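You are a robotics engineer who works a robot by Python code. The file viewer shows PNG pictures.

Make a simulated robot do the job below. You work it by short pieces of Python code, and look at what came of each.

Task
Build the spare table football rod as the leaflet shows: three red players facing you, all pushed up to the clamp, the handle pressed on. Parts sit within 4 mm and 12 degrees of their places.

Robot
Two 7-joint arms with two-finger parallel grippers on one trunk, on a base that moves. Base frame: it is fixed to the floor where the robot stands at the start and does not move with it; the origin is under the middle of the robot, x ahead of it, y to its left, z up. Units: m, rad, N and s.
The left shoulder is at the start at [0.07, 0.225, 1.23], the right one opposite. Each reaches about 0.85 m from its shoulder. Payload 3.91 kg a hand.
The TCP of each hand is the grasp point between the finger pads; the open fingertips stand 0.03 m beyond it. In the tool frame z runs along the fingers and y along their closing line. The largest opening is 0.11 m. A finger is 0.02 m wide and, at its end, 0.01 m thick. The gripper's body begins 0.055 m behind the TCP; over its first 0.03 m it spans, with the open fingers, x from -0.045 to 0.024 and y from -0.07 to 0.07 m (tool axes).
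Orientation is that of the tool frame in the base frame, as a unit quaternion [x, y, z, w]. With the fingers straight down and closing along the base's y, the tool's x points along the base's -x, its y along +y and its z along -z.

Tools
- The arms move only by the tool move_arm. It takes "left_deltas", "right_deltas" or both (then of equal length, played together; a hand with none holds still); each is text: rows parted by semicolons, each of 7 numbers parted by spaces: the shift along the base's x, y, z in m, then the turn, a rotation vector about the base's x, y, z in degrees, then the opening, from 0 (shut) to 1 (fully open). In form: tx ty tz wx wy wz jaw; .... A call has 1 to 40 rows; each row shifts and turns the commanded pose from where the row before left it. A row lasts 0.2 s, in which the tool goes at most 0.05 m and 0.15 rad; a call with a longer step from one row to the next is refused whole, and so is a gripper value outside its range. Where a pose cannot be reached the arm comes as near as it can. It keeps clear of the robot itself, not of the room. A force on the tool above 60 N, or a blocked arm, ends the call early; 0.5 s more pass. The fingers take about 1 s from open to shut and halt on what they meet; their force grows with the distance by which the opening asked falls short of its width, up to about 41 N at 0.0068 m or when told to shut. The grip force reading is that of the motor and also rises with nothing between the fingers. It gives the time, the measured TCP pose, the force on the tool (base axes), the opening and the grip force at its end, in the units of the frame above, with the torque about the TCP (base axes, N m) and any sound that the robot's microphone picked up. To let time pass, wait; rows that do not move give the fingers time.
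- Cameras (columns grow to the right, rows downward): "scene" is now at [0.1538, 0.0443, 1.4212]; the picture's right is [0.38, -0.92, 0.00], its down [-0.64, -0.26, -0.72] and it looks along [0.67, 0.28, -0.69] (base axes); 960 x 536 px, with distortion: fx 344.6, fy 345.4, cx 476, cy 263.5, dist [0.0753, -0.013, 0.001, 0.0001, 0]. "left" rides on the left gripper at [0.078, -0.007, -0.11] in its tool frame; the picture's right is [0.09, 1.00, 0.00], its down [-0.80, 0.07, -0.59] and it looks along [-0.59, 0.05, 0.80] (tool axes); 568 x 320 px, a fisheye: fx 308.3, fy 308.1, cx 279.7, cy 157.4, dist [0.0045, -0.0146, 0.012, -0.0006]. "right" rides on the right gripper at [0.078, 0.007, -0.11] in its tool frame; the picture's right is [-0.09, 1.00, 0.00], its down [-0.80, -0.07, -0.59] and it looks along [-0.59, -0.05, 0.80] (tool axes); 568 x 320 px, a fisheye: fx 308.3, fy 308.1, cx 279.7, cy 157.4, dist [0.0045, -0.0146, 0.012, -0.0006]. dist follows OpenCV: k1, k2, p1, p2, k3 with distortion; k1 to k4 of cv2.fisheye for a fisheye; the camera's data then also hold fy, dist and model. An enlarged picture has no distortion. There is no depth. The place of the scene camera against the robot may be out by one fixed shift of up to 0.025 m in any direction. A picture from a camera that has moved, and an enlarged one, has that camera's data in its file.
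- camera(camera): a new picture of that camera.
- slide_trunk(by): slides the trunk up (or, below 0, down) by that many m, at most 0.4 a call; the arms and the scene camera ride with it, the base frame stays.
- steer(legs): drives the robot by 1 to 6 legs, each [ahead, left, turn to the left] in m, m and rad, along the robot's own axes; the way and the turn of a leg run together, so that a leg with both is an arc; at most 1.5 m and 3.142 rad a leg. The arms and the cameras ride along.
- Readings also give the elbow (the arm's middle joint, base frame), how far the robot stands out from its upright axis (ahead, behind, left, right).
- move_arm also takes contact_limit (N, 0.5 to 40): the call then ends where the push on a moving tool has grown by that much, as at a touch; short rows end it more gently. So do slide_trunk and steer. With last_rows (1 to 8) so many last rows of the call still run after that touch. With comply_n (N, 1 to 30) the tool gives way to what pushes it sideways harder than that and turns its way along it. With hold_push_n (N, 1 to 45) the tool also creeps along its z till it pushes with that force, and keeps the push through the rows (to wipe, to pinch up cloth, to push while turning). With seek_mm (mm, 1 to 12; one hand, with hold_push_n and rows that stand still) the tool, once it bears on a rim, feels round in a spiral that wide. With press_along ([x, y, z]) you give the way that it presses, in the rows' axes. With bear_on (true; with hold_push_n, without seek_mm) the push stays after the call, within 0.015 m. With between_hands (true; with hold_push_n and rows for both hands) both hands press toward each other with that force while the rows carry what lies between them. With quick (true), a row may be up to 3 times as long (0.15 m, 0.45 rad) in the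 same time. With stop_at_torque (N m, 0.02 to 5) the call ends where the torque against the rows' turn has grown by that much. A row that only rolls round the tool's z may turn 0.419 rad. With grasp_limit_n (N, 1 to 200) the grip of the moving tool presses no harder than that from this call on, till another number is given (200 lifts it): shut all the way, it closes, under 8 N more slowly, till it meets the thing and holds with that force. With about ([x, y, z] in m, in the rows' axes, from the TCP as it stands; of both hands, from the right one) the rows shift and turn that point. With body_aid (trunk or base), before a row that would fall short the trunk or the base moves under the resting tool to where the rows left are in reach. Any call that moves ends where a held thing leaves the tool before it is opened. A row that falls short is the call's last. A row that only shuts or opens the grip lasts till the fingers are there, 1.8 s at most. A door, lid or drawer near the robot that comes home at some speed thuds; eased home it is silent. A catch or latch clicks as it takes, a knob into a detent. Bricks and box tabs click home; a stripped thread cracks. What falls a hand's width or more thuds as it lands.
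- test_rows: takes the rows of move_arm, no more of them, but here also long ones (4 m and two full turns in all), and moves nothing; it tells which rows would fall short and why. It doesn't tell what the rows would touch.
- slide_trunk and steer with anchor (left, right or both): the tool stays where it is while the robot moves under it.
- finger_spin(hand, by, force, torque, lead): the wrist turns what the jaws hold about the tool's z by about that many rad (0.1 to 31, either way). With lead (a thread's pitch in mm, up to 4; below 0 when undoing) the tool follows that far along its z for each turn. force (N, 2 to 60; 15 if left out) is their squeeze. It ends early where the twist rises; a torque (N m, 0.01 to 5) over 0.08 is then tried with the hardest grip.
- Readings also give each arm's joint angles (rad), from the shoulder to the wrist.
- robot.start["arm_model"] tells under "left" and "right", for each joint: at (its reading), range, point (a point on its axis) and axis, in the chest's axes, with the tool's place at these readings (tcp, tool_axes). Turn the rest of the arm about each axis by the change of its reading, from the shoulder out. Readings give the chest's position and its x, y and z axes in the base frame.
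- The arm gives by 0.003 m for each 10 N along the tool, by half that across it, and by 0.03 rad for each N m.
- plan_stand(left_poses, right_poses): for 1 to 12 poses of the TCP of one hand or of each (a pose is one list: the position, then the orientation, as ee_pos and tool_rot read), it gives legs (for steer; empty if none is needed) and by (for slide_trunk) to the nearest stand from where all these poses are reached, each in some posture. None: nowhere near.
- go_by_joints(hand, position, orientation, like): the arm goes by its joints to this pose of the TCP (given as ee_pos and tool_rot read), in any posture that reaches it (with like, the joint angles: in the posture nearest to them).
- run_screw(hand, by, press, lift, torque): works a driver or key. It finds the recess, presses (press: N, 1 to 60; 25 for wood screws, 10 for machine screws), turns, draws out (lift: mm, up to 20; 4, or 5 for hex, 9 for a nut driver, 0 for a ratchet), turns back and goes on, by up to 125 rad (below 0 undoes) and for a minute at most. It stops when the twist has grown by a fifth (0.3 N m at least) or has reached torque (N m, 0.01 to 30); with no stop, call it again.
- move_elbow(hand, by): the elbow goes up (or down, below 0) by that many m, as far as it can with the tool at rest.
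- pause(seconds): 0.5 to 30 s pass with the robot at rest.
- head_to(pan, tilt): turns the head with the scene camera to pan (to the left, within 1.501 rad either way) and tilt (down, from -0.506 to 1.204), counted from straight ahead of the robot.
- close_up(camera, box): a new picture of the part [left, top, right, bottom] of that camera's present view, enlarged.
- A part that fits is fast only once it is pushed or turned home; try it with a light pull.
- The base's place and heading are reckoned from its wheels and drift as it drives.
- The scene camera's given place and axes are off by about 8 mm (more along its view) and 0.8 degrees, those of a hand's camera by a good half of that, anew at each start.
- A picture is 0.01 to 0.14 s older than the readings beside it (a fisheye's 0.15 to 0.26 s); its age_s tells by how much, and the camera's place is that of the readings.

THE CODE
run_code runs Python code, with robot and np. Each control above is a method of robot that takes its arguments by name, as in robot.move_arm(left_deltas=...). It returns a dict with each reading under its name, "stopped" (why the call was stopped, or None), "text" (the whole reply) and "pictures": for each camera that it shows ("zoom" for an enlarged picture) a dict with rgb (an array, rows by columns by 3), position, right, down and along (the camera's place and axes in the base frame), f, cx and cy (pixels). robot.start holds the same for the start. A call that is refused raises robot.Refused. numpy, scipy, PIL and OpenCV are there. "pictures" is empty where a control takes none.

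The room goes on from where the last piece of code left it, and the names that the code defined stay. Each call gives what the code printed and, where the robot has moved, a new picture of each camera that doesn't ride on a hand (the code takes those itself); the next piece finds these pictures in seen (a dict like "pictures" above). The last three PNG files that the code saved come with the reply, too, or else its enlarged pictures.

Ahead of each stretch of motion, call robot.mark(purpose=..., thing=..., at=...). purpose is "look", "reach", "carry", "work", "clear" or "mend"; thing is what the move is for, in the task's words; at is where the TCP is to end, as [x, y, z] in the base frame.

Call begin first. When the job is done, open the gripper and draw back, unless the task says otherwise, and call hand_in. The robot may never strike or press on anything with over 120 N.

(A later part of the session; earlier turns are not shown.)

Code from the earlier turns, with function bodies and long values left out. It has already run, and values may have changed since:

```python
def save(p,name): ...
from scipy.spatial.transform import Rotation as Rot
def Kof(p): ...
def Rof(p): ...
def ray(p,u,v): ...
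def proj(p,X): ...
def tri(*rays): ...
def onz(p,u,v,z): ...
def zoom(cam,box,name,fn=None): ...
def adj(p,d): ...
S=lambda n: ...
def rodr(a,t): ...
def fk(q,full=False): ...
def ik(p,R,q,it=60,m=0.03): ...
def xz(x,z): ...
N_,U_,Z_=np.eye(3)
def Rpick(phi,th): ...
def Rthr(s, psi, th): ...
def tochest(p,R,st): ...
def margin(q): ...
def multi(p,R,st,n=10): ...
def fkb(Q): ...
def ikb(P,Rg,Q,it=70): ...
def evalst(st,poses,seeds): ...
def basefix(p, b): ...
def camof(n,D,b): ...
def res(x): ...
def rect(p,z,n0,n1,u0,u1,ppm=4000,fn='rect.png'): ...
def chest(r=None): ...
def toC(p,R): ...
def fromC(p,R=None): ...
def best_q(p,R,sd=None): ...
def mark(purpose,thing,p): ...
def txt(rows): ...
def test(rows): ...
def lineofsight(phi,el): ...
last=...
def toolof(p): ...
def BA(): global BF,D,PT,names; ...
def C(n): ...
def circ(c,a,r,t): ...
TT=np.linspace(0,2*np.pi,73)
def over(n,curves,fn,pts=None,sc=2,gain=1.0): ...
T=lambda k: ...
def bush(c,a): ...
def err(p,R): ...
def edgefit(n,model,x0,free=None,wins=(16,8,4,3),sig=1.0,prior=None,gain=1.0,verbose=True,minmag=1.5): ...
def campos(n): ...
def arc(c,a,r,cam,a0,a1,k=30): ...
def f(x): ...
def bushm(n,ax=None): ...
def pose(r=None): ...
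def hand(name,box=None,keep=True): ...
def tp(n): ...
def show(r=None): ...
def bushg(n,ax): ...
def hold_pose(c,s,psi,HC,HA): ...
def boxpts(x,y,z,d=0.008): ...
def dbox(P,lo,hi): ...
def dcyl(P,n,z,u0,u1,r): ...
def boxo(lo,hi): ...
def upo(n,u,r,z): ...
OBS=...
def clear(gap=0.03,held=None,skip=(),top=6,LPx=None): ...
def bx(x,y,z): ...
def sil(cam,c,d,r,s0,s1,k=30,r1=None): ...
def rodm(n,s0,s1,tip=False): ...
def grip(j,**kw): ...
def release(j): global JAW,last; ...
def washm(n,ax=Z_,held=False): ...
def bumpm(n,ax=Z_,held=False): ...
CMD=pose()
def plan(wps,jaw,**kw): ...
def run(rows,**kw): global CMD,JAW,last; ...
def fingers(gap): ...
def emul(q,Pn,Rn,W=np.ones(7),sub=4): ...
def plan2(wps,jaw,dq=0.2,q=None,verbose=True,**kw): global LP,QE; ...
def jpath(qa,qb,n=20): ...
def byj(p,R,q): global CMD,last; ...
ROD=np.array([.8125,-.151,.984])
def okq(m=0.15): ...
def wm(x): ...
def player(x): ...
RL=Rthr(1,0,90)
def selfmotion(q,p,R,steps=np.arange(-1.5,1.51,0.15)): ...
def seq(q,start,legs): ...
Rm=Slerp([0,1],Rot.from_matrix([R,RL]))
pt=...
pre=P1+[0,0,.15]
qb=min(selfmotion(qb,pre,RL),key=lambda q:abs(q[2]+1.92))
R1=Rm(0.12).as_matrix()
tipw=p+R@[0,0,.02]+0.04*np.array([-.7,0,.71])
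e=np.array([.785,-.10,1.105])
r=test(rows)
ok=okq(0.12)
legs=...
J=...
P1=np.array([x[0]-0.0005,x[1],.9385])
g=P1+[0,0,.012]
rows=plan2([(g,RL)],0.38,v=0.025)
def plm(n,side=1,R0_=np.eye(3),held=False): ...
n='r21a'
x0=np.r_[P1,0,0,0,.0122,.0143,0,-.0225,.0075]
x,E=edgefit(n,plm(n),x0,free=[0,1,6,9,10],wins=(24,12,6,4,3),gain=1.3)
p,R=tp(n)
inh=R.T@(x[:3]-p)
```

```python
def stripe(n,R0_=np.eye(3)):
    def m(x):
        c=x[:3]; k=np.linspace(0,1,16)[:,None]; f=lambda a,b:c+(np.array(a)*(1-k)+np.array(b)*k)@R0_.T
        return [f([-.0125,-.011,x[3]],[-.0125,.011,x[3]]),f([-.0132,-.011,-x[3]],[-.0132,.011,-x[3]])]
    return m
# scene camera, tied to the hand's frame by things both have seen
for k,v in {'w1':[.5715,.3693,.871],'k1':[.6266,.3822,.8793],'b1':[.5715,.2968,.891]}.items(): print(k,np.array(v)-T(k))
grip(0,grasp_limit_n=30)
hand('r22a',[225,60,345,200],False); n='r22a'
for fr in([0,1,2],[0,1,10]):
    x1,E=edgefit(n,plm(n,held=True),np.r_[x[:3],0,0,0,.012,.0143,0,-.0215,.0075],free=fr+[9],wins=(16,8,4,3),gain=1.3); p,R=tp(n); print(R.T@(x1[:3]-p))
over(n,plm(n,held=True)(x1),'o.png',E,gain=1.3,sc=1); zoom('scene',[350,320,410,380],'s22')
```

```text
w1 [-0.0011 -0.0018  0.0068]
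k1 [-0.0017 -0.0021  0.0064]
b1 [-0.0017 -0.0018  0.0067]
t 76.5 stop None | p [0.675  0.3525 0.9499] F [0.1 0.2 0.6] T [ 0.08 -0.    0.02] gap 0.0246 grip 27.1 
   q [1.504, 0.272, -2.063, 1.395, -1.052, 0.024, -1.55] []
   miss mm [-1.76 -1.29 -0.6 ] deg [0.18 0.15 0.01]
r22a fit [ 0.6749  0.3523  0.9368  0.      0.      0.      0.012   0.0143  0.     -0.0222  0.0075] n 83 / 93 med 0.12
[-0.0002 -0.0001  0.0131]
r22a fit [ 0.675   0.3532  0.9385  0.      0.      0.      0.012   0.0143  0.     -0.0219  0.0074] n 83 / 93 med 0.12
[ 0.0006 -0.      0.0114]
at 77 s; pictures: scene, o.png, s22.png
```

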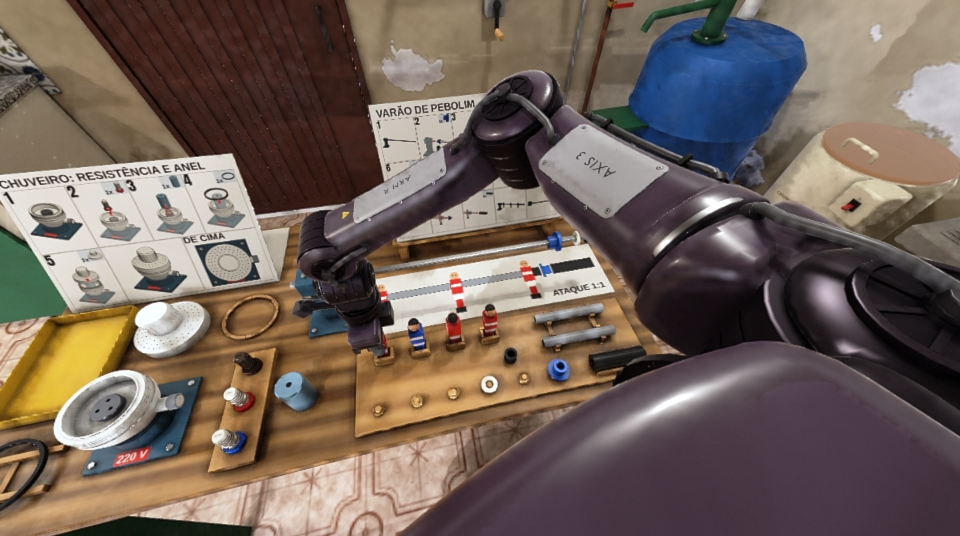

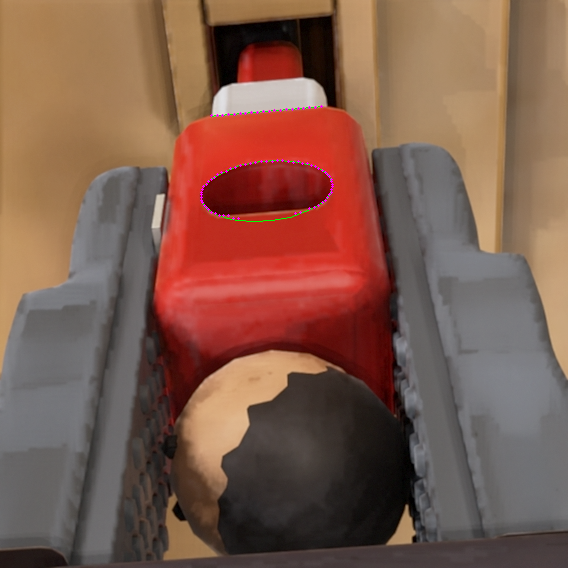

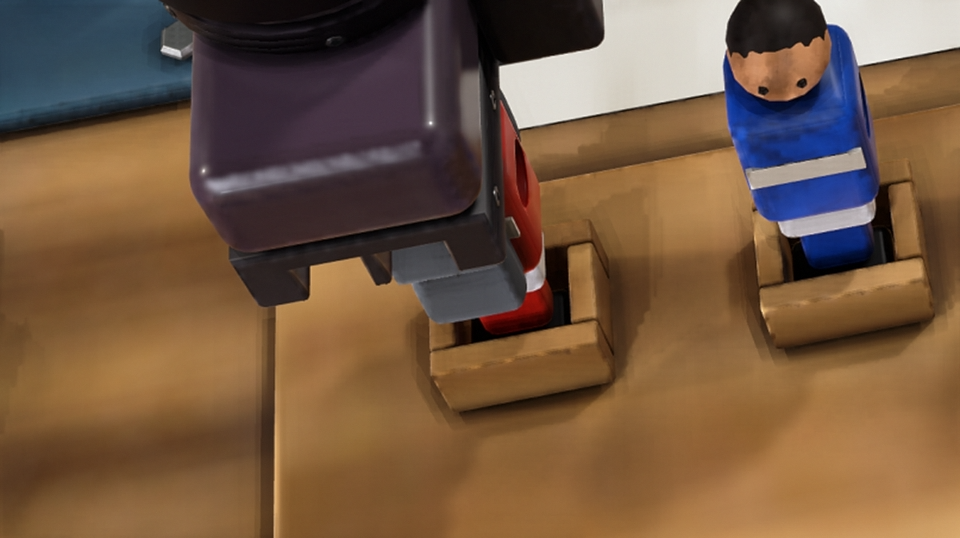

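```python
HC=np.array([0.0143,0,0.0125]); p,R=CMD
del OBS['p1']
Rt=RL; pt=ROD-0.015*U_-Rt@HC
wps=[(p+[0,0,.045],RL),(np.array([.742,.32,1.003]),RL),(np.array([.748,-.13,1.003]),RL),(pt+[-.025,-.025,.002],Rt),(pt,Rt)]
heldp=boxpts((-.0143,.0143),(-.0125,.0125),(-.03,.0925),.006)
rows=plan2(wps,0.0); clear(0.025,heldp,skip=('board','table','sock'),top=10); r=test(rows); print(np.round(LP[0][:4],4))
if 'every row' in r['text'] and okq(0.12):
    mark('carry','first red player',pt); run(rows); hand('r23a',[195,0,375,180],False); n='r23a'; p,R=tp(n)
    x1,E2=edgefit(n,plm(n,held=True),np.r_[p+R@[0,0,.0125],0,0,0,.012,.0143,0,-.022,.0075],free=[0,1,2,9],wins=(8,4,3),gain=1.3); print(R.T@(x1[:3]-p))
    over(n,plm(n,held=True)(x1)+rodm(n,.0,.009,True)(np.r_[ROD,.007,0,0])+[circ(ROD+.029*U_,U_,.0135,TT),circ(ROD+.009*U_,U_,.0135,TT)],'o.png',E2,gain=1.3); zoom('scene',[565,205,635,265],'s23')
```

```text
20 rows (17.2 unslowed) end q [ 1.83  1.38 -2.37  1.23 -1.07  0.22 -2.81] margins [1.04 0.68 0.2  0.74 0.29 1.79 0.14]
clearance: fing/k1 11@16, fing/rod 11@16.5, fing/b1 15@13.5, held/rod 15@20, fing/pB 17@3.5, fing/w1 20@14.5, held/k1 22@16.5, fing/p2 23@6, fing/p3 24@8, body/pB 26@0
20 rows: every row is in reach
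[[0.6768 0.3538 0.9505]
 [0.6769 0.3538 0.9696]
 [0.6887 0.3476 0.9958]
 [0.7215 0.3305 1.0006]]
t 81.6 stop None | p [ 0.8122 -0.1804  0.9961] F [-0.7 -0.4  0.1] T [-0.04  0.03  0.  ] gap 0.0246 grip 26.0 
   q [1.679, 1.4, -2.183, 1.218, -1.096, 0.188, -2.836] []
   miss mm [-0.35 -0.1  -0.4 ] deg [0.18 0.15 0.01]
r23a fit [ 0.8119 -0.1808  0.9822  0.      0.      0.      0.012   0.0143  0.     -0.0218  0.0075] n 87 / 93 med 0.24
[-0.0004 -0.0002  0.0139]
at 82 s; pictures: scene, o.png, s23.png
```

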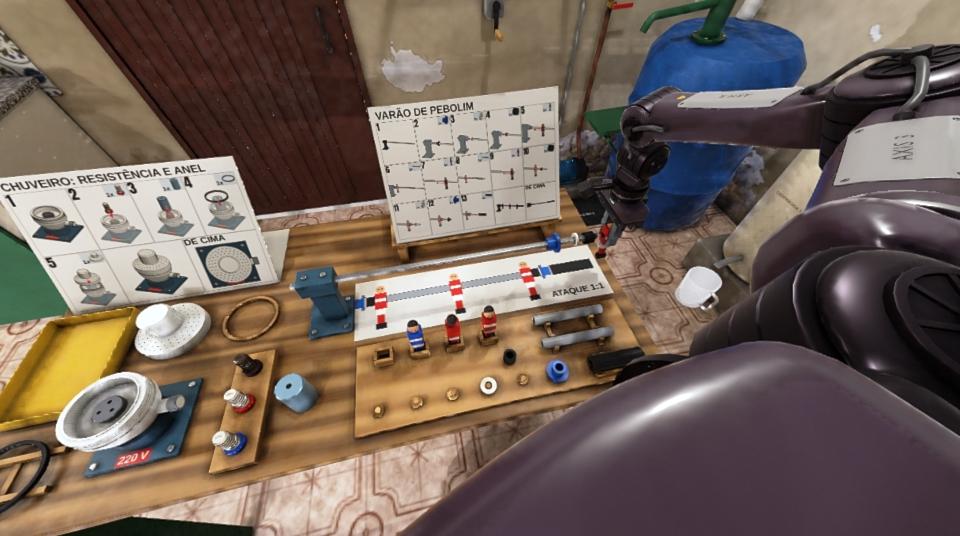

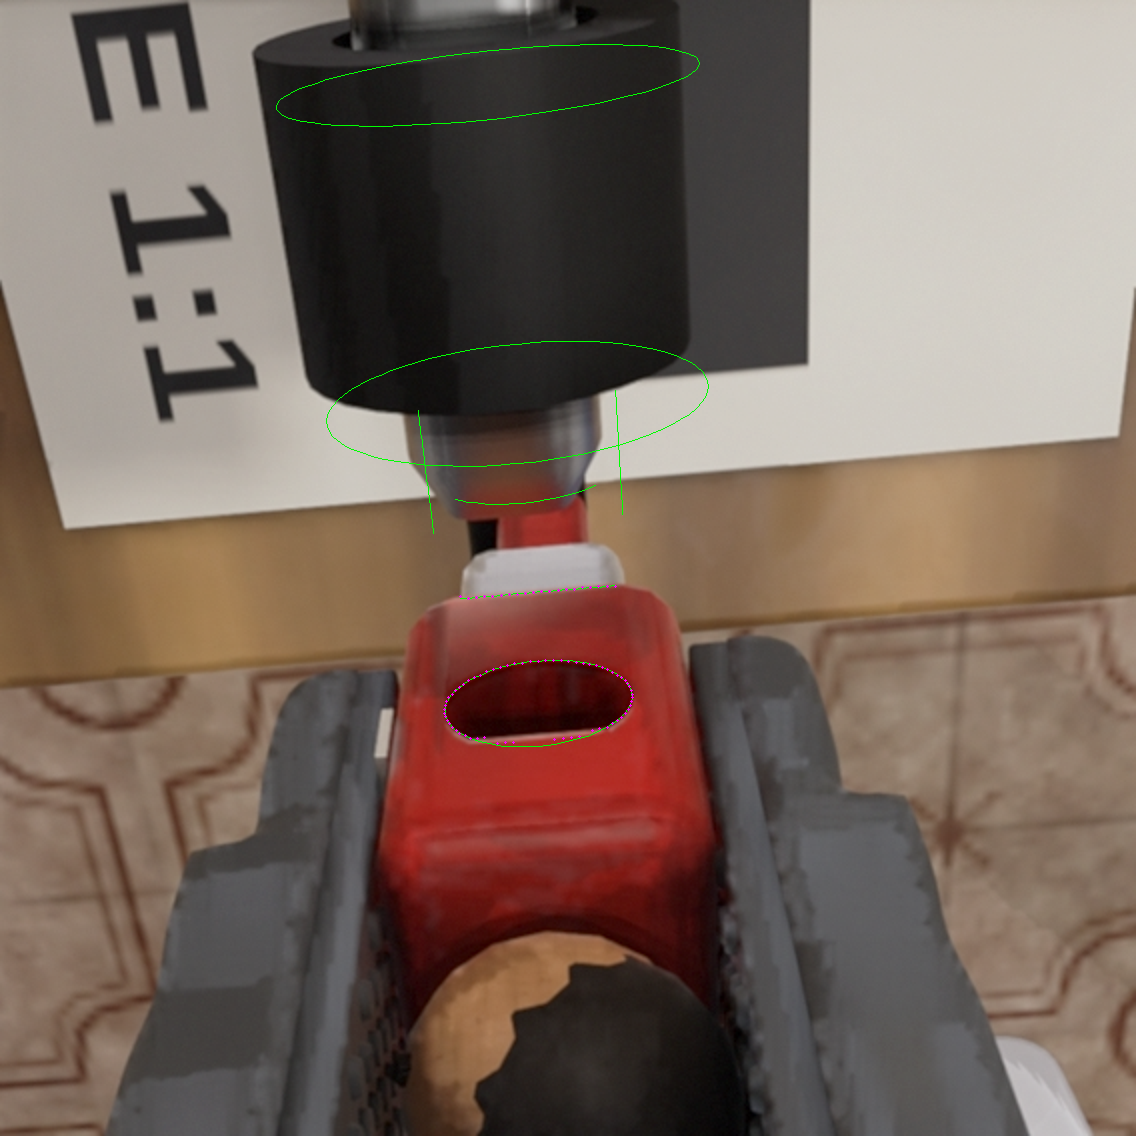

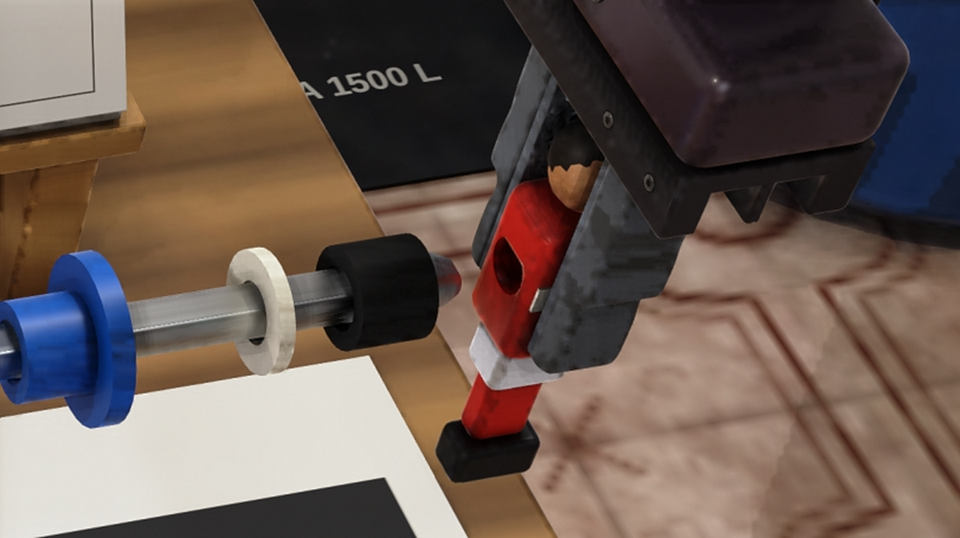

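```python
def align(nh,ns,hole,rb=.0075,seg_h=(.007,.011),seg_s=(.034,.05),tag='o'):
    """hole: centre of the bore's leading face as fitted in the hand picture; returns rod minus bore"""
    xr,E=edgefit(nh,rodm(nh,*seg_h),np.r_[ROD,.007,0,0],free=[0],wins=(16,8,4,3),gain=1.3); over(nh,rodm(nh,*seg_h)(xr),tag+'1.png',E,sc=1)
    xs,E=edgefit(ns,rodm(ns,*seg_s),np.r_[xr[0],ROD[1],ROD[2]-.003,.007,0,0],free=[2],wins=(20,10,5,3))
    hm=lambda x:[circ(x,U_,rb,TT)]
    xh,E2=edgefit(ns,hm,np.array(hole)+[0,xs[1]-ROD[1],xs[2]-ROD[2]],free=[1,2],wins=(12,8,5,3),gain=1.5)
    over(ns,rodm(ns,*seg_s)(xs)+hm(xh),tag+'2.png',np.vstack([E,E2]),sc=2,gain=1.3)
    d=np.array([xr[0]-hole[0],0,xs[2]-xh[2]]); print('rod - bore mm',d*1e3); return d
d=align('r23a','s23',x1[:3]+.0143*U_,seg_s=(.066,.09))
```

```text
r23a fit [ 0.8114 -0.151   0.984   0.007   0.      0.    ] n 48 / 60 med 0.5
s23 fit [ 0.8114 -0.151   0.985   0.007   0.      0.    ] n 58 / 60 med 0.22
s23 fit [ 0.8119 -0.1644  0.9856] n 64 / 73 med 0.49
rod - bore mm [-0.5098  0.     -0.6444]
at 82 s; pictures: o1.png, o2.png
```

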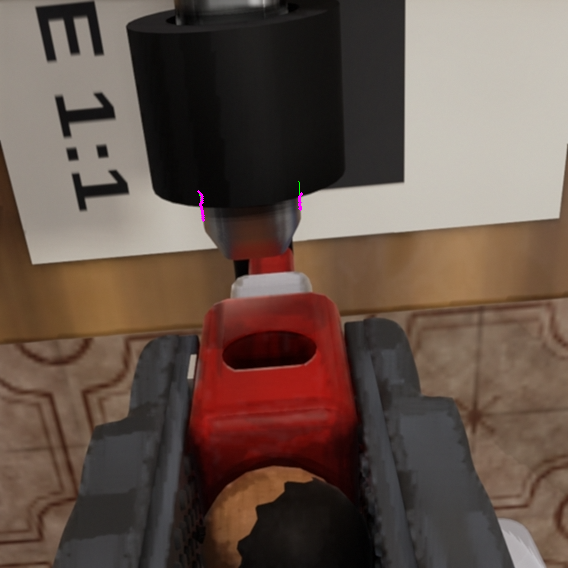

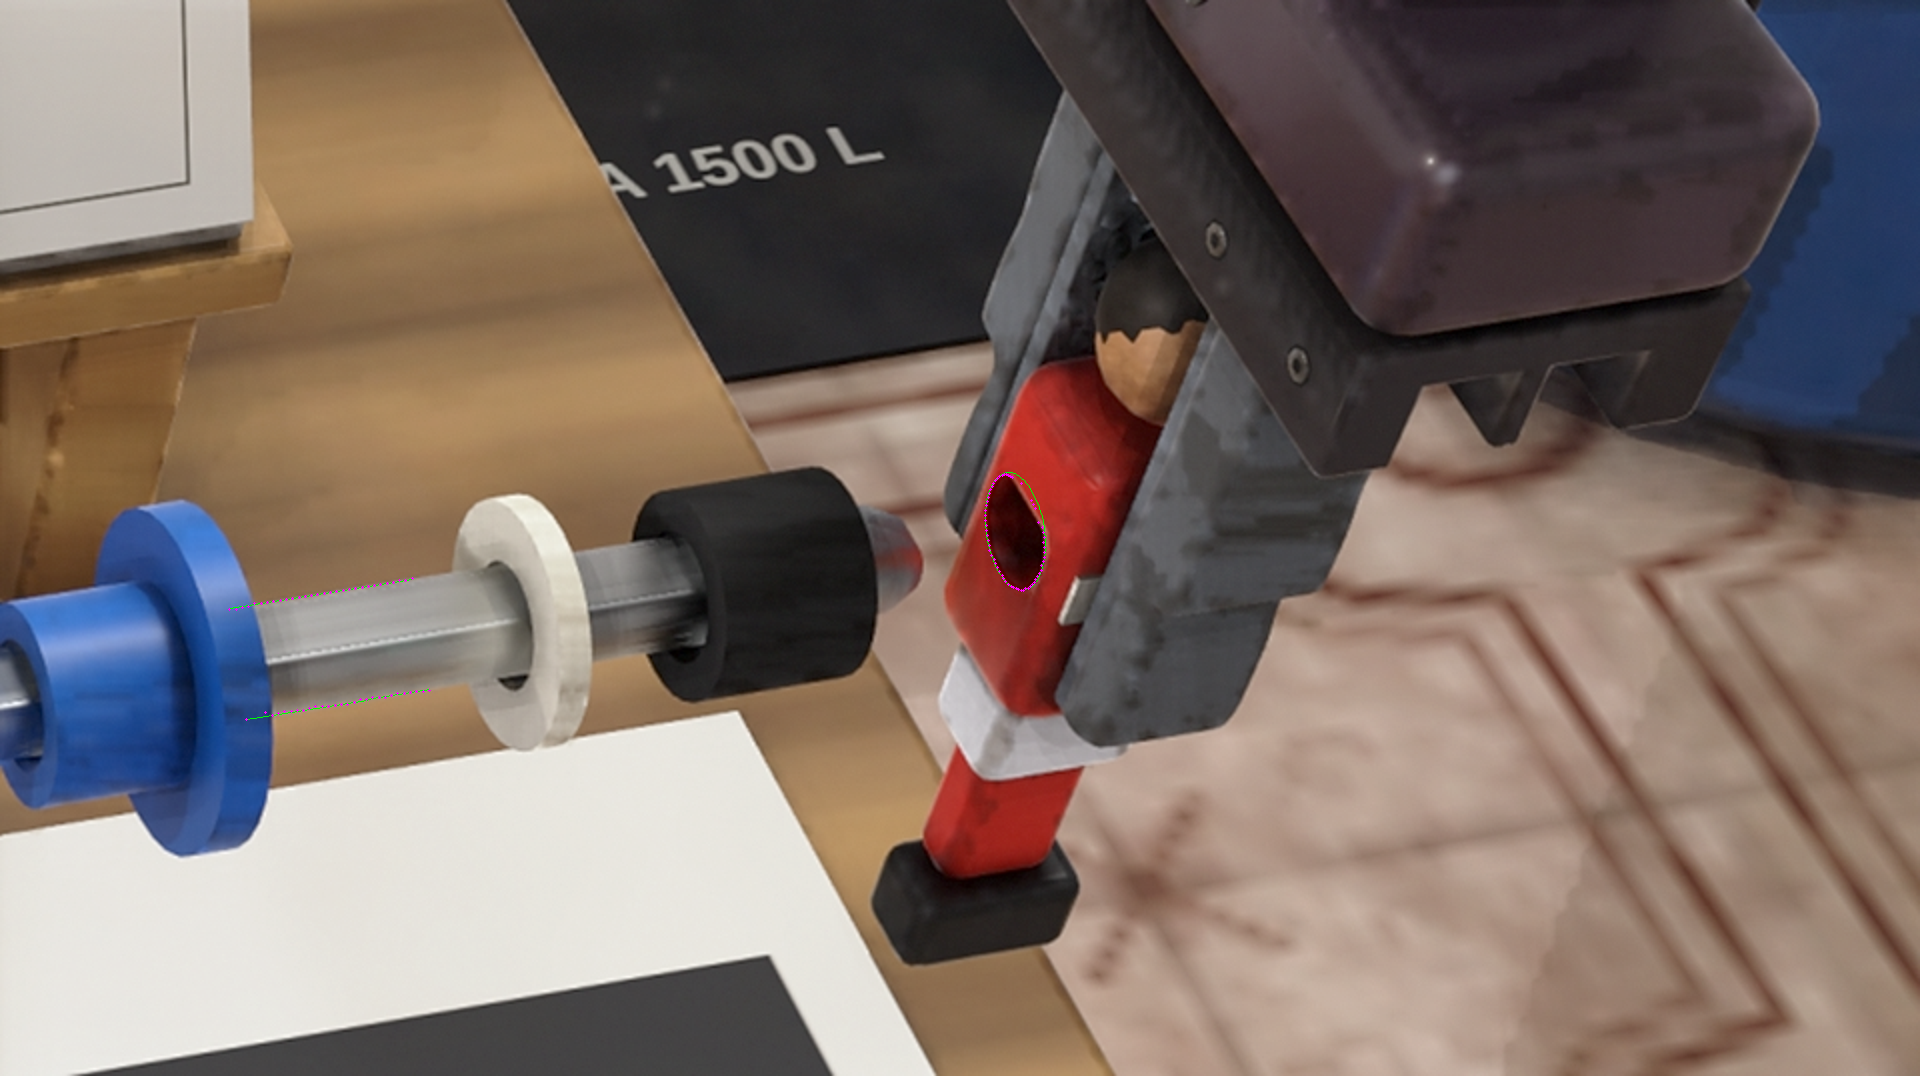

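```python
p,R=CMD; d=np.array([-.0007,0,-.0006]); e=p+d+U_*0.10
rows=plan2([(p+d+0.008*U_,R),(e,R)],0.0,v=0.01,ease=False,blend=0)
mark('carry','first red player',e); run(rows,contact_limit=14); hand('r24a',[195,0,375,180]); zoom('scene',[520,205,620,275],'s24')
```

```text
11 rows (10.0 unslowed) end q [ 1.67  1.3  -2.14  1.41 -1.1   0.1  -2.56] margins [1.29 1.17 0.39 1.1  0.37 1.84 0.2 ]
t 86.0 stop None | p [ 0.8128 -0.081   0.9956] F [-0.4 -1.  -1. ] T [ 0.02  0.03 -0.01] gap 0.0246 grip 26.4 
   q [1.648, 1.307, -2.114, 1.401, -1.11, 0.098, -2.583] []
   miss mm [ 1.   -0.67 -0.3 ] deg [0.18 0.15 0.01]
at 86 s; pictures: scene, r24a.png, s24.png
```

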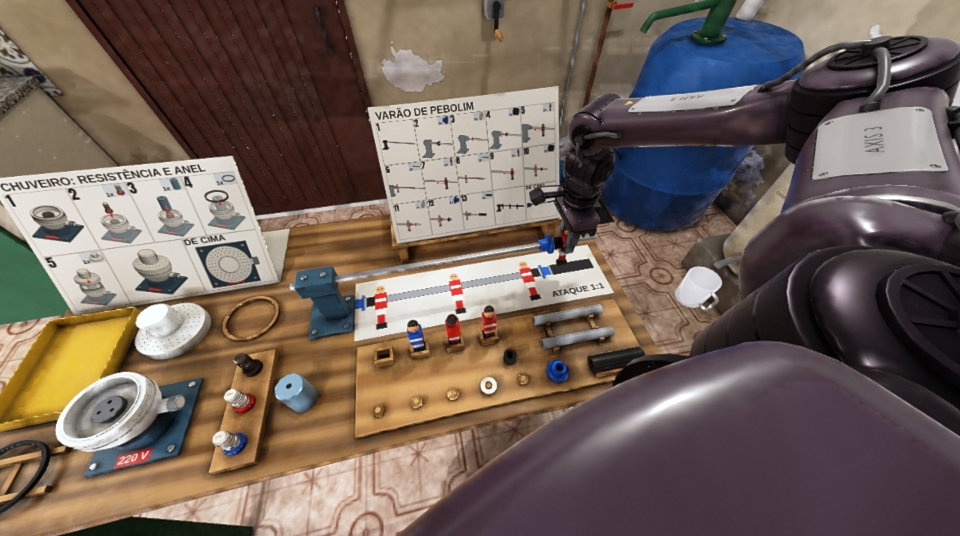

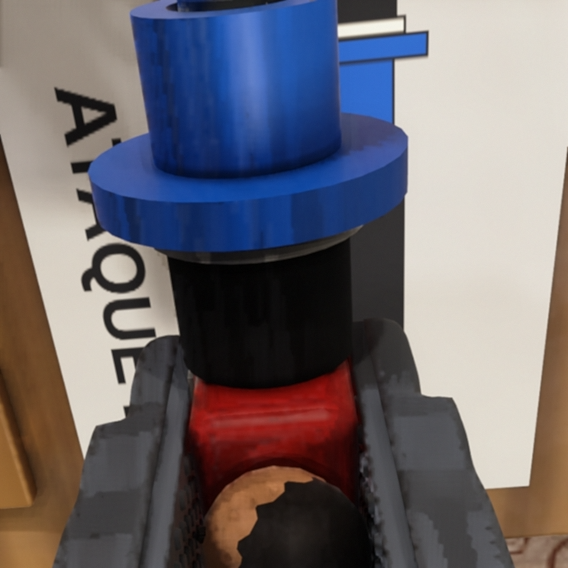

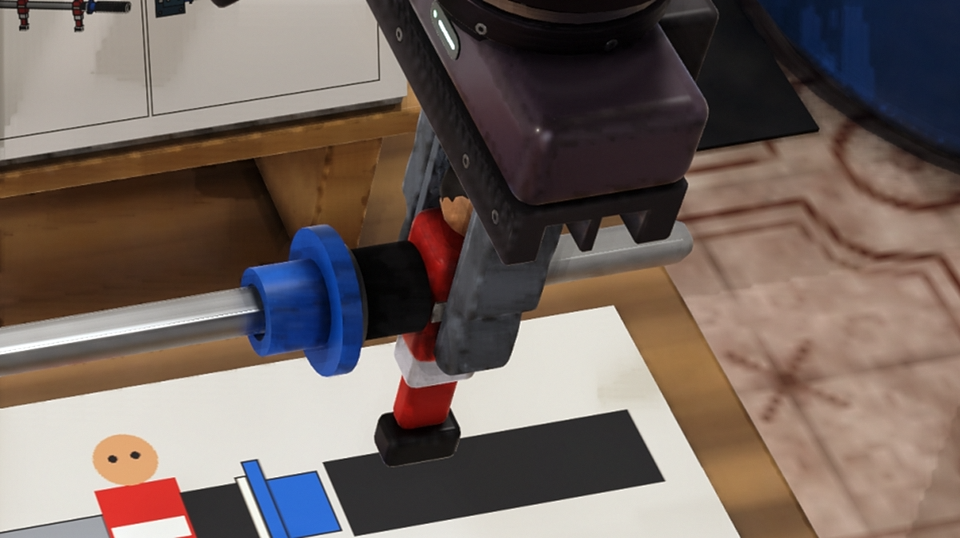

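```python
xr,E=edgefit('r20',rodm('r20',.36,.52),np.r_[ROD,.007,0,0],free=[0],wins=(5,3,2),sig=.6)
xr,E=edgefit('r20',rodm('r20',.36,.52),xr,free=[0,2],wins=(2,2),sig=.6)
zoom('scene',[330,225,560,300],'s24b'); xs,E=edgefit('s24b',rodm('s24b',.15,.56),np.r_[.8125,ROD[1],.9835,.007,0,0],free=[2,5],wins=(10,5,3))
p,R=CMD; e=np.array([p[0]+.0005,.15,p[2]-.0003])
rows=plan2([(e,R)],0.0,v=0.018); r=test(rows)
mark('carry','first red player',[e[0],.365,e[2]]); run(rows)
hand('r25a',[195,0,375,180],False)
```

```text
r20 fit [ 0.8123 -0.151   0.984   0.007   0.      0.    ] n 49 / 60 med 0.37
r20 fit [ 0.8287 -0.151   0.9558  0.007   0.      0.    ] n 59 / 60 med 0.23
s24b fit [ 0.8125 -0.151   0.9845  0.007   0.     -0.0059] n 55 / 60 med 0.23
15 rows (12.8 unslowed) end q [ 1.56  0.8  -2.    1.38 -1.14  0.07 -2.1 ] margins [1.32 1.2  0.46 1.05 0.33 1.92 0.45]
15 rows: every row is in reach
t 90.0 stop None | p [0.8118 0.1493 0.9962] F [-2.2  1.1 -1.9] T [-0.01  0.04  0.01] gap 0.0246 grip 26.2 
   q [1.585, 0.81, -2.037, 1.395, -1.121, 0.091, -2.091] []
   miss mm [-0.45 -0.67  0.6 ] deg [0.19 0.31 0.01]
at 90 s; pictures: scene, s24b.png
```

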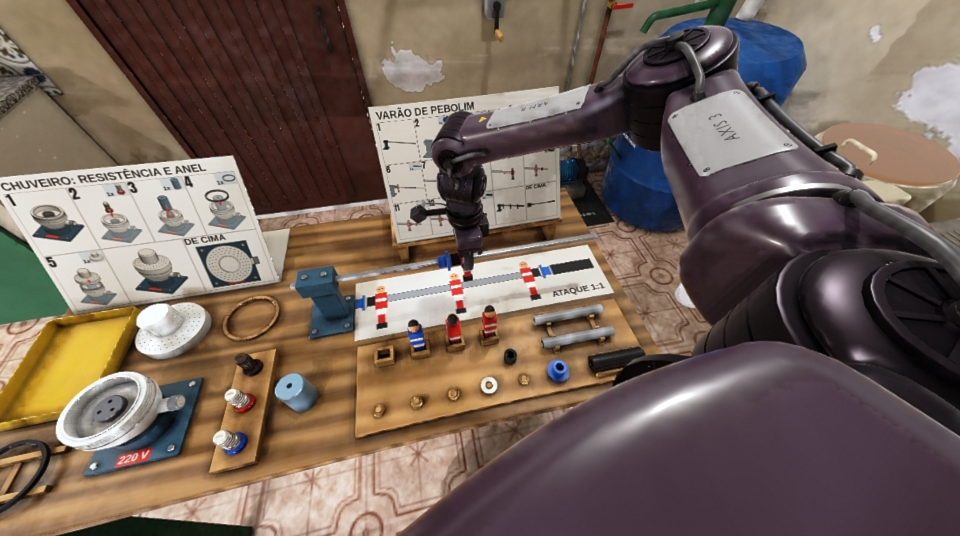

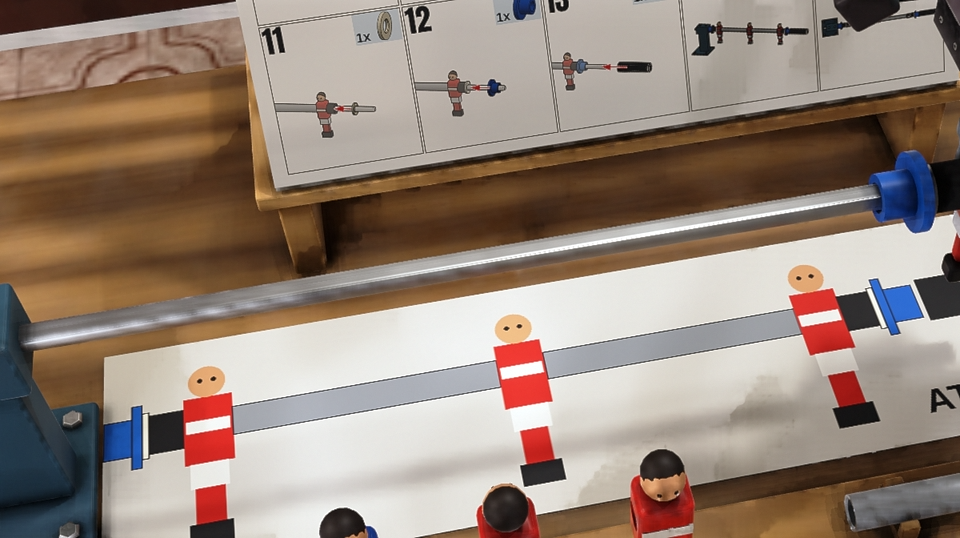

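```python
p,R=CMD; e=np.array([p[0]-.0007,.347,p[2]-.0003])
rows=plan2([(e,R)],0.0,v=0.018); r=test(rows); run(rows)
if last['stopped'] is None and np.linalg.norm(last['right_wrist_force'])<8:
    e=e+0.032*U_; rows=plan2([(e,R)],0.0,v=0.003,ease=False); test(rows)
    mark('work','push the parts up to the clamp',[e[0],.365,e[2]]); run(rows,contact_limit=9)
hand('r26a',[195,0,375,180]); zoom('scene',[295,245,405,335],'s26')
```

```text
13 rows (10.9 unslowed) end q [ 1.49  0.16 -2.01  0.79 -1.18  0.25 -1.99] margins [1.39 0.56 0.53 0.76 0.28 1.76 0.93]
13 rows: every row is in reach
t 92.9 stop None | p [0.8121 0.3463 0.9956] F [-2.1 -0.5  2.2] T [-0.02  0.02  0.01] gap 0.0246 grip 26.1 
   q [1.494, 0.185, -1.99, 0.826, -1.19, 0.234, -1.993] []
   miss mm [ 0.47 -0.75  0.3 ] deg [0.18 0.15 0.01]
11 rows (10.7 unslowed) end q [ 1.46 -0.   -2.05  0.56 -1.2   0.34 -2.04] margins [1.48 0.4  0.51 0.53 0.26 1.67 0.97]
11 rows: every row is in reach
t 95.1 stop stopped in row 9 (right hand): the force on the tool changed by as much as was asked; the commanded pose now lies on the row's line, as far along as the tool got | p [0.8113 0.3615 0.9979] F [-3.2 -4.3 -0.4] T [-0.04  0.03  0.07] gap 0.0246 grip 26.7 
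   q [1.484, 0.112, -2.007, 0.73, -1.199, 0.269, -2.007] []
   rebased; clock: 95.1
at 95 s; pictures: scene, r26a.png, s26.png
```

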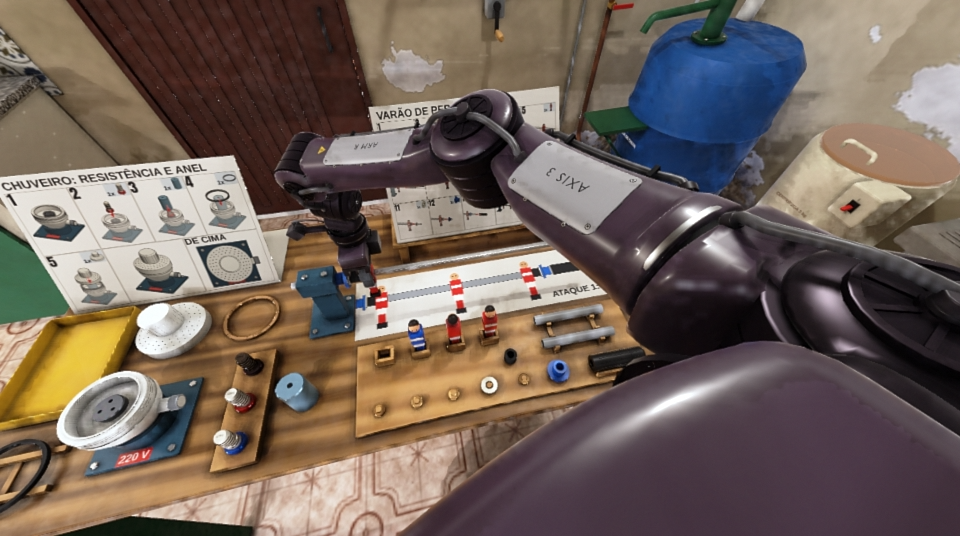

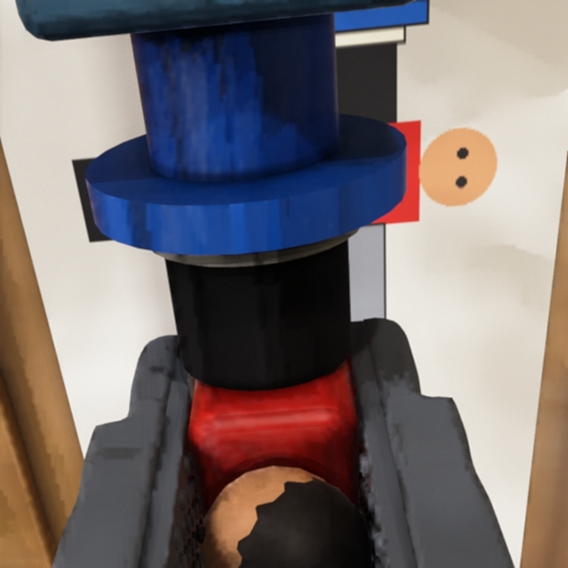

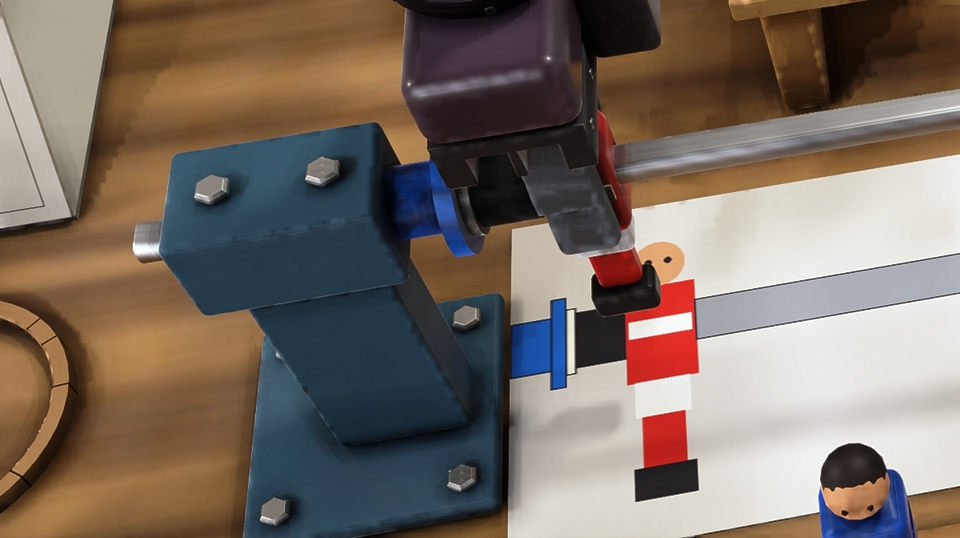

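```python
for k in('b1','w1','k1'): OBS.pop(k)
def onrod(u): return lambda P:dbox(P,[.80,u-.0143,.904],[.825,u+.0143,1.028])
OBS['P1']=onrod(.3615); OBS['st']=lambda P:dcyl(P,ROD[0],ROD[2],.376,.424,.022)
TA=np.array([.6878,.020,.880]); TB=np.array([.6302,.020,.8805])
p,R=CMD
for nm,Tb in(('A',TA),('B',TB)):
 for th in(90,75):
  Rg=Rthr(1,0,th); g=Tb-0.06*U_-0.019*Rg[:,2]; pre=g+[0,0,.06]; HCt=Rg.T@(Tb-g); pt=ROD-0.012*U_-Rg@HCt
  leg0=[(p+[-.003,-.05,.06],R),(np.array([.755,.07,1.05]),Rg),(pre+[.005,0.005,.03],Rg),(pre,Rg)]
  legs=[[(g,Rg)],[(g+[0,0,.04],Rg),(np.array([.75,pt[1]-.005,.985]),Rg),(pt+[-.015,-.012,0],Rg),(pt,Rg)],[(pt+.51*U_,Rg)]]
  print(nm,th); plan2(leg0,.38); clear(.042); print('   ',seq(QE[-1],(pre,Rg),legs))
```

```text
A 90
15 rows (12.3 unslowed) end q [ 1.57  1.49 -2.16  1.87 -1.   -0.17 -2.37] margins [1.26 0.56 0.4  0.61 0.18 1.76 0.63]
clearance: fing/st 4@0, fing/P1 6@1.5, fing/rod 12@1, body/P1 25@0, fing/tA 40@15, fing/tB 41@15
    (array([1.3461, 0.8055, 0.3274, 0.6454, 0.2499, 1.7863, 0.0246]), array([ 1.5014,  0.404 , -1.9134,  1.0544, -1.2162,  0.1221, -2.0095]), 27)
A 75
15 rows (12.2 unslowed) end q [ 1.6   1.26 -2.23  1.85 -1.18 -0.29 -2.1 ] margins [1.24 0.56 0.33 0.63 0.04 1.71 0.9 ]
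clearance: fing/st 4@0, fing/P1 6@1.5, fing/rod 12@1, body/P1 25@0, fing/tA 38@15, fing/tB 39@15
    (array([1.2541, 0.4814, 0.2944, 0.6194, 0.0461, 1.7111, 0.1893]), array([ 1.4747,  0.08  , -2.0531,  0.6543, -1.42  ,  0.1938, -2.0926]), 27)
B 90
16 rows (13.2 unslowed) end q [ 1.56  1.63 -2.2   2.05 -0.99 -0.28 -2.35] margins [1.26 0.56 0.37 0.43 0.18 1.73 0.65]
clearance: fing/st 4@0, fing/P1 6@1.5, fing/rod 12@1, body/P1 25@0, fing/h 39@16, fing/tB 41@16
    (array([1.351 , 0.8059, 0.2603, 0.4635, 0.2479, 1.7275, 0.0234]), array([ 1.4996,  0.4045, -1.9098,  1.0535, -1.2182,  0.1196, -2.0113]), 28)
B 75
16 rows (13.1 unslowed) end q [ 1.59  1.34 -2.27  2.03 -1.19 -0.4  -2.01] margins [1.24 0.56 0.3  0.44 0.04 1.61 0.99]
clearance: fing/st 4@0, fing/P1 6@1.5, fing/rod 12@1, body/P1 25@0, fing/tB 39@16, fing/tA 41@16
    (array([1.2644, 0.482 , 0.2523, 0.4813, 0.0429, 1.595 , 0.1873]), array([ 1.4723,  0.0806, -2.0456,  0.6515, -1.4232,  0.1869, -2.096 ]), 28)
at 95 s; pictures: none, as the robot has not moved
```

```python
RR=Rthr(-1,0,90); p,R=CMD
def Rz(a,R): return Rot.from_rotvec([0,0,np.radians(a)]).as_matrix()@R
Tb=TA; Rg=RR; g=Tb-0.075*U_+0.019*Z_; pre=g+[0,0,.06]; HCt=Rg.T@(Tb-g); pt=ROD-0.012*U_-Rg@HCt
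leg0=[(p+[-.002,-.04,.07],RL),(np.array([.775,.19,1.07]),Rz(-80,RL)),(np.array([.72,.02,1.04]),Rz(-165,RL)),(pre+[.003,0.005,.025],Rg),(pre,Rg)]
legs=[[(g,Rg)],[(g+[0,0,.04],Rg),(np.array([.75,pt[1]-.005,.985]),Rg),(pt+[-.015,-.012,0],Rg),(pt,Rg)],[(pt+.51*U_,Rg)]]
for w in(.22,.14):
    rows=plan2(leg0,.38,w=w,dq=.25); clear(.042); qe=QE[-1]
    try: test(rows); good=rows
    except robot.Refused as ex: print(ex)
print('   ',seq(qe,(pre,Rg),legs))
```

```text
21 rows (18.1 unslowed) end q [ 1.23  1.54 -1.81  1.85 -1.01 -0.17  0.72] margins [1.34 0.56 0.58 0.61 0.06 1.76 1.01]
clearance: fing/st 4@0, fing/P1 6@1.5, fing/rod 12@1, body/P1 25@0, fing/tA 40@21, fing/tB 41@21
21 rows: every row is in reach
28 rows (25.6 unslowed) end q [ 1.23  1.54 -1.81  1.85 -1.01 -0.17  0.72] margins [1.34 0.56 0.58 0.61 0.06 1.76 1.01]
clearance: fing/st 4@0, fing/P1 6@1.5, fing/rod 12@1, body/P1 25@0, fing/tA 40@28, fing/tB 41@28
28 rows: every row is in reach
    (array([1.5951, 0.8762, 0.6744, 0.6594, 0.1237, 1.8256, 1.9807]), array([ 1.372 ,  0.4748, -1.6425,  1.0494, -1.3423, -0.0736,  1.0213]), 27)
at 95 s; pictures: scene
```

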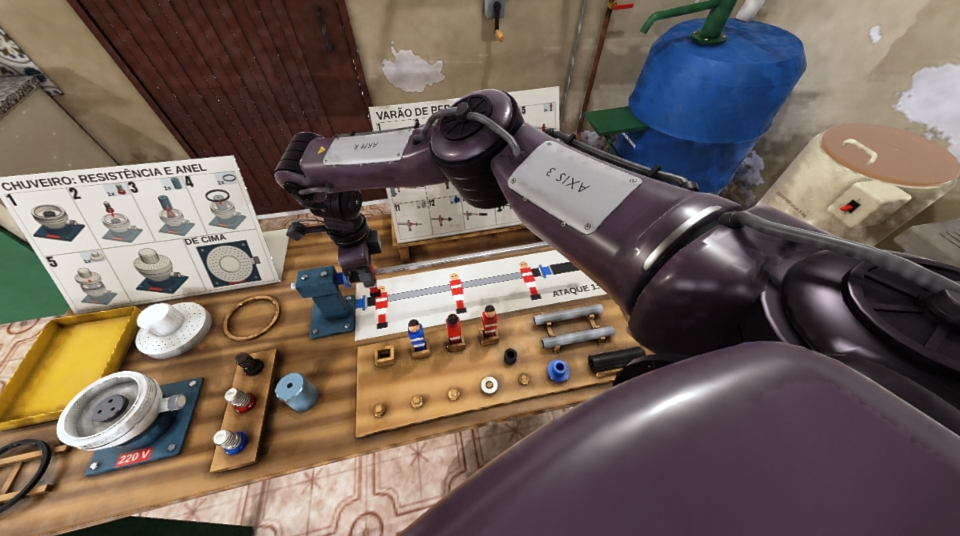

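```python
leg0=[(p+[-.002,-.035,.045],RL),(np.array([.765,.20,1.045]),Rz(-20,RL)),(np.array([.725,.03,1.04]),Rz(-120,RL)),(pre+[.005,0.005,.03],Rg),(pre,Rg)]
rows=plan2(leg0,.345,w=.24,dq=.27); clear(.042,top=9); r=test(rows); ok=okq(.12); qe=QE[-1]; print(np.round(QE[:,4],2))
print('   ',seq(qe,(pre,Rg),legs))
if ok and 'every row' in r['text']:
    mark('clear','first red player',p); release(0.345)
    mark('reach','first grey tube',g); run(rows); hand('r27'); hand('r27a',[180,0,400,200]); zoom('scene',[295,245,405,335],'s27')
```

```text
20 rows (17.2 unslowed) end q [ 1.33  1.54 -1.91  1.85 -1.01 -0.16  0.72] margins [1.37 0.57 0.58 0.61 0.15 1.76 1.01]
clearance: fing/st 4@0, fing/P1 5@1.5, fing/rod 12@1, body/P1 25@0, fing/tA 40@20, fing/tB 41@20, fing/p3 44@9, body/st 47@0, fing/p2 47@7
20 rows: every row is in reach
[-1.2  -1.22 -1.26 -1.27 -1.28 -1.28 -1.29 -1.3  -1.31 -1.31 -1.31 -1.32 -1.31 -1.31 -1.28 -1.24 -1.2  -1.15 -1.1  -1.04 -1.01]
    (array([1.5559, 0.8731, 0.5717, 0.6589, 0.159 , 1.8072, 1.9514]), array([ 1.411 ,  0.4717, -1.7219,  1.0652, -1.3071, -0.0184,  1.0506]), 27)
open 0.0384 None
Traceback (most recent call last):
  File "code73", line 7, in <module>
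    mark('reach','first grey tube',g); run(rows); hand('r27'); hand('r27a',[180,0,400,200]); zoom('scene',[295,245,405,335],'s27')
                                       ~~~^^^^^^
  File "code37", line 8, in run
    r=robot.move_arm(right_deltas=txt(rows),**kw); last=r; JAW=float(rows[-1][6]); show(r)
Refused: row 6 steps farther than a row can; nothing moved
at 97 s; pictures: scene
```

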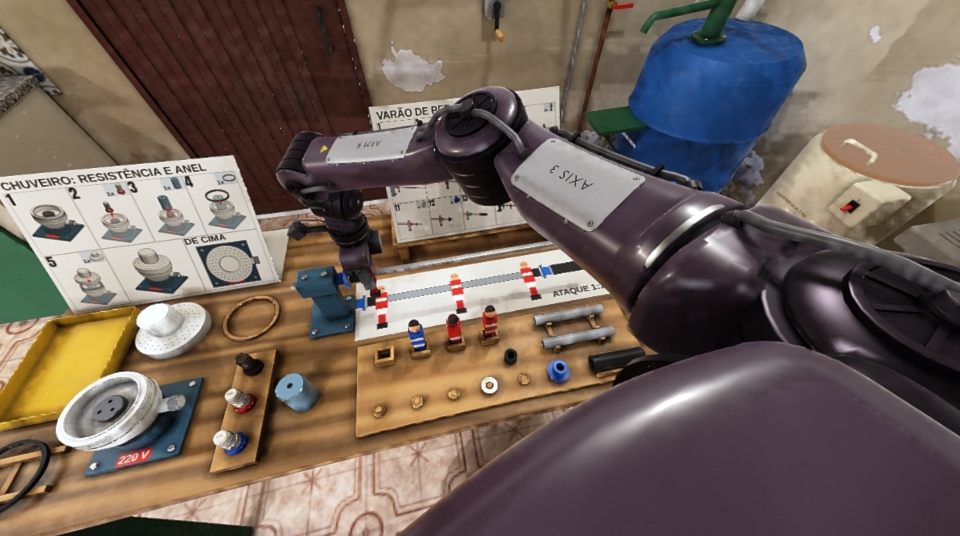

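```python
leg0=[(p+[-.002,-.035,.045],RL),(np.array([.765,.20,1.045]),Rz(-35,RL)),(np.array([.725,.03,1.04]),Rz(-125,RL)),(pre+[.004,0.004,.015],Rz(5,Rg)),(pre,Rg)]
rows=plan2(leg0,.345,w=.145,dq=.25); clear(.038,top=9); r=test(rows); print(np.radians(np.linalg.norm(rows[:,3:6],axis=1)).max())
if okq(.11) and 'every row' in r['text']:
    mark('reach','first grey tube',g); run(rows); hand('r27'); hand('r27a',[180,0,400,200]); zoom('scene',[295,245,405,335],'s27')
```

```text
26 rows (23.1 unslowed) end q [ 1.3   1.54 -1.88  1.86 -1.01 -0.16  0.72] margins [1.38 0.58 0.58 0.62 0.14 1.76 1.02]
clearance: fing/P1 4@1.5, fing/st 4@0, fing/rod 10@1, body/P1 25@0, fing/tA 40@26, fing/tB 42@26, body/st 47@0, fing/p3 47@13.5, body/leaf 48@0
26 rows: every row is in reach
0.13951569098731695
t 103.6 stop None | p [ 0.6882 -0.0552  0.9578] F [ 0.2  0.7 -0.7] T [ 0.   -0.04 -0.03] gap 0.0384 grip 0.2 
   q [1.281, 1.532, -1.873, 1.848, -1.005, -0.162, 0.714] []
   miss mm [ 0.4  -0.24 -1.2 ] deg [-0.13  0.34  0.26]
at 104 s; pictures: scene, r27.png, r27a.png, s27.png
```

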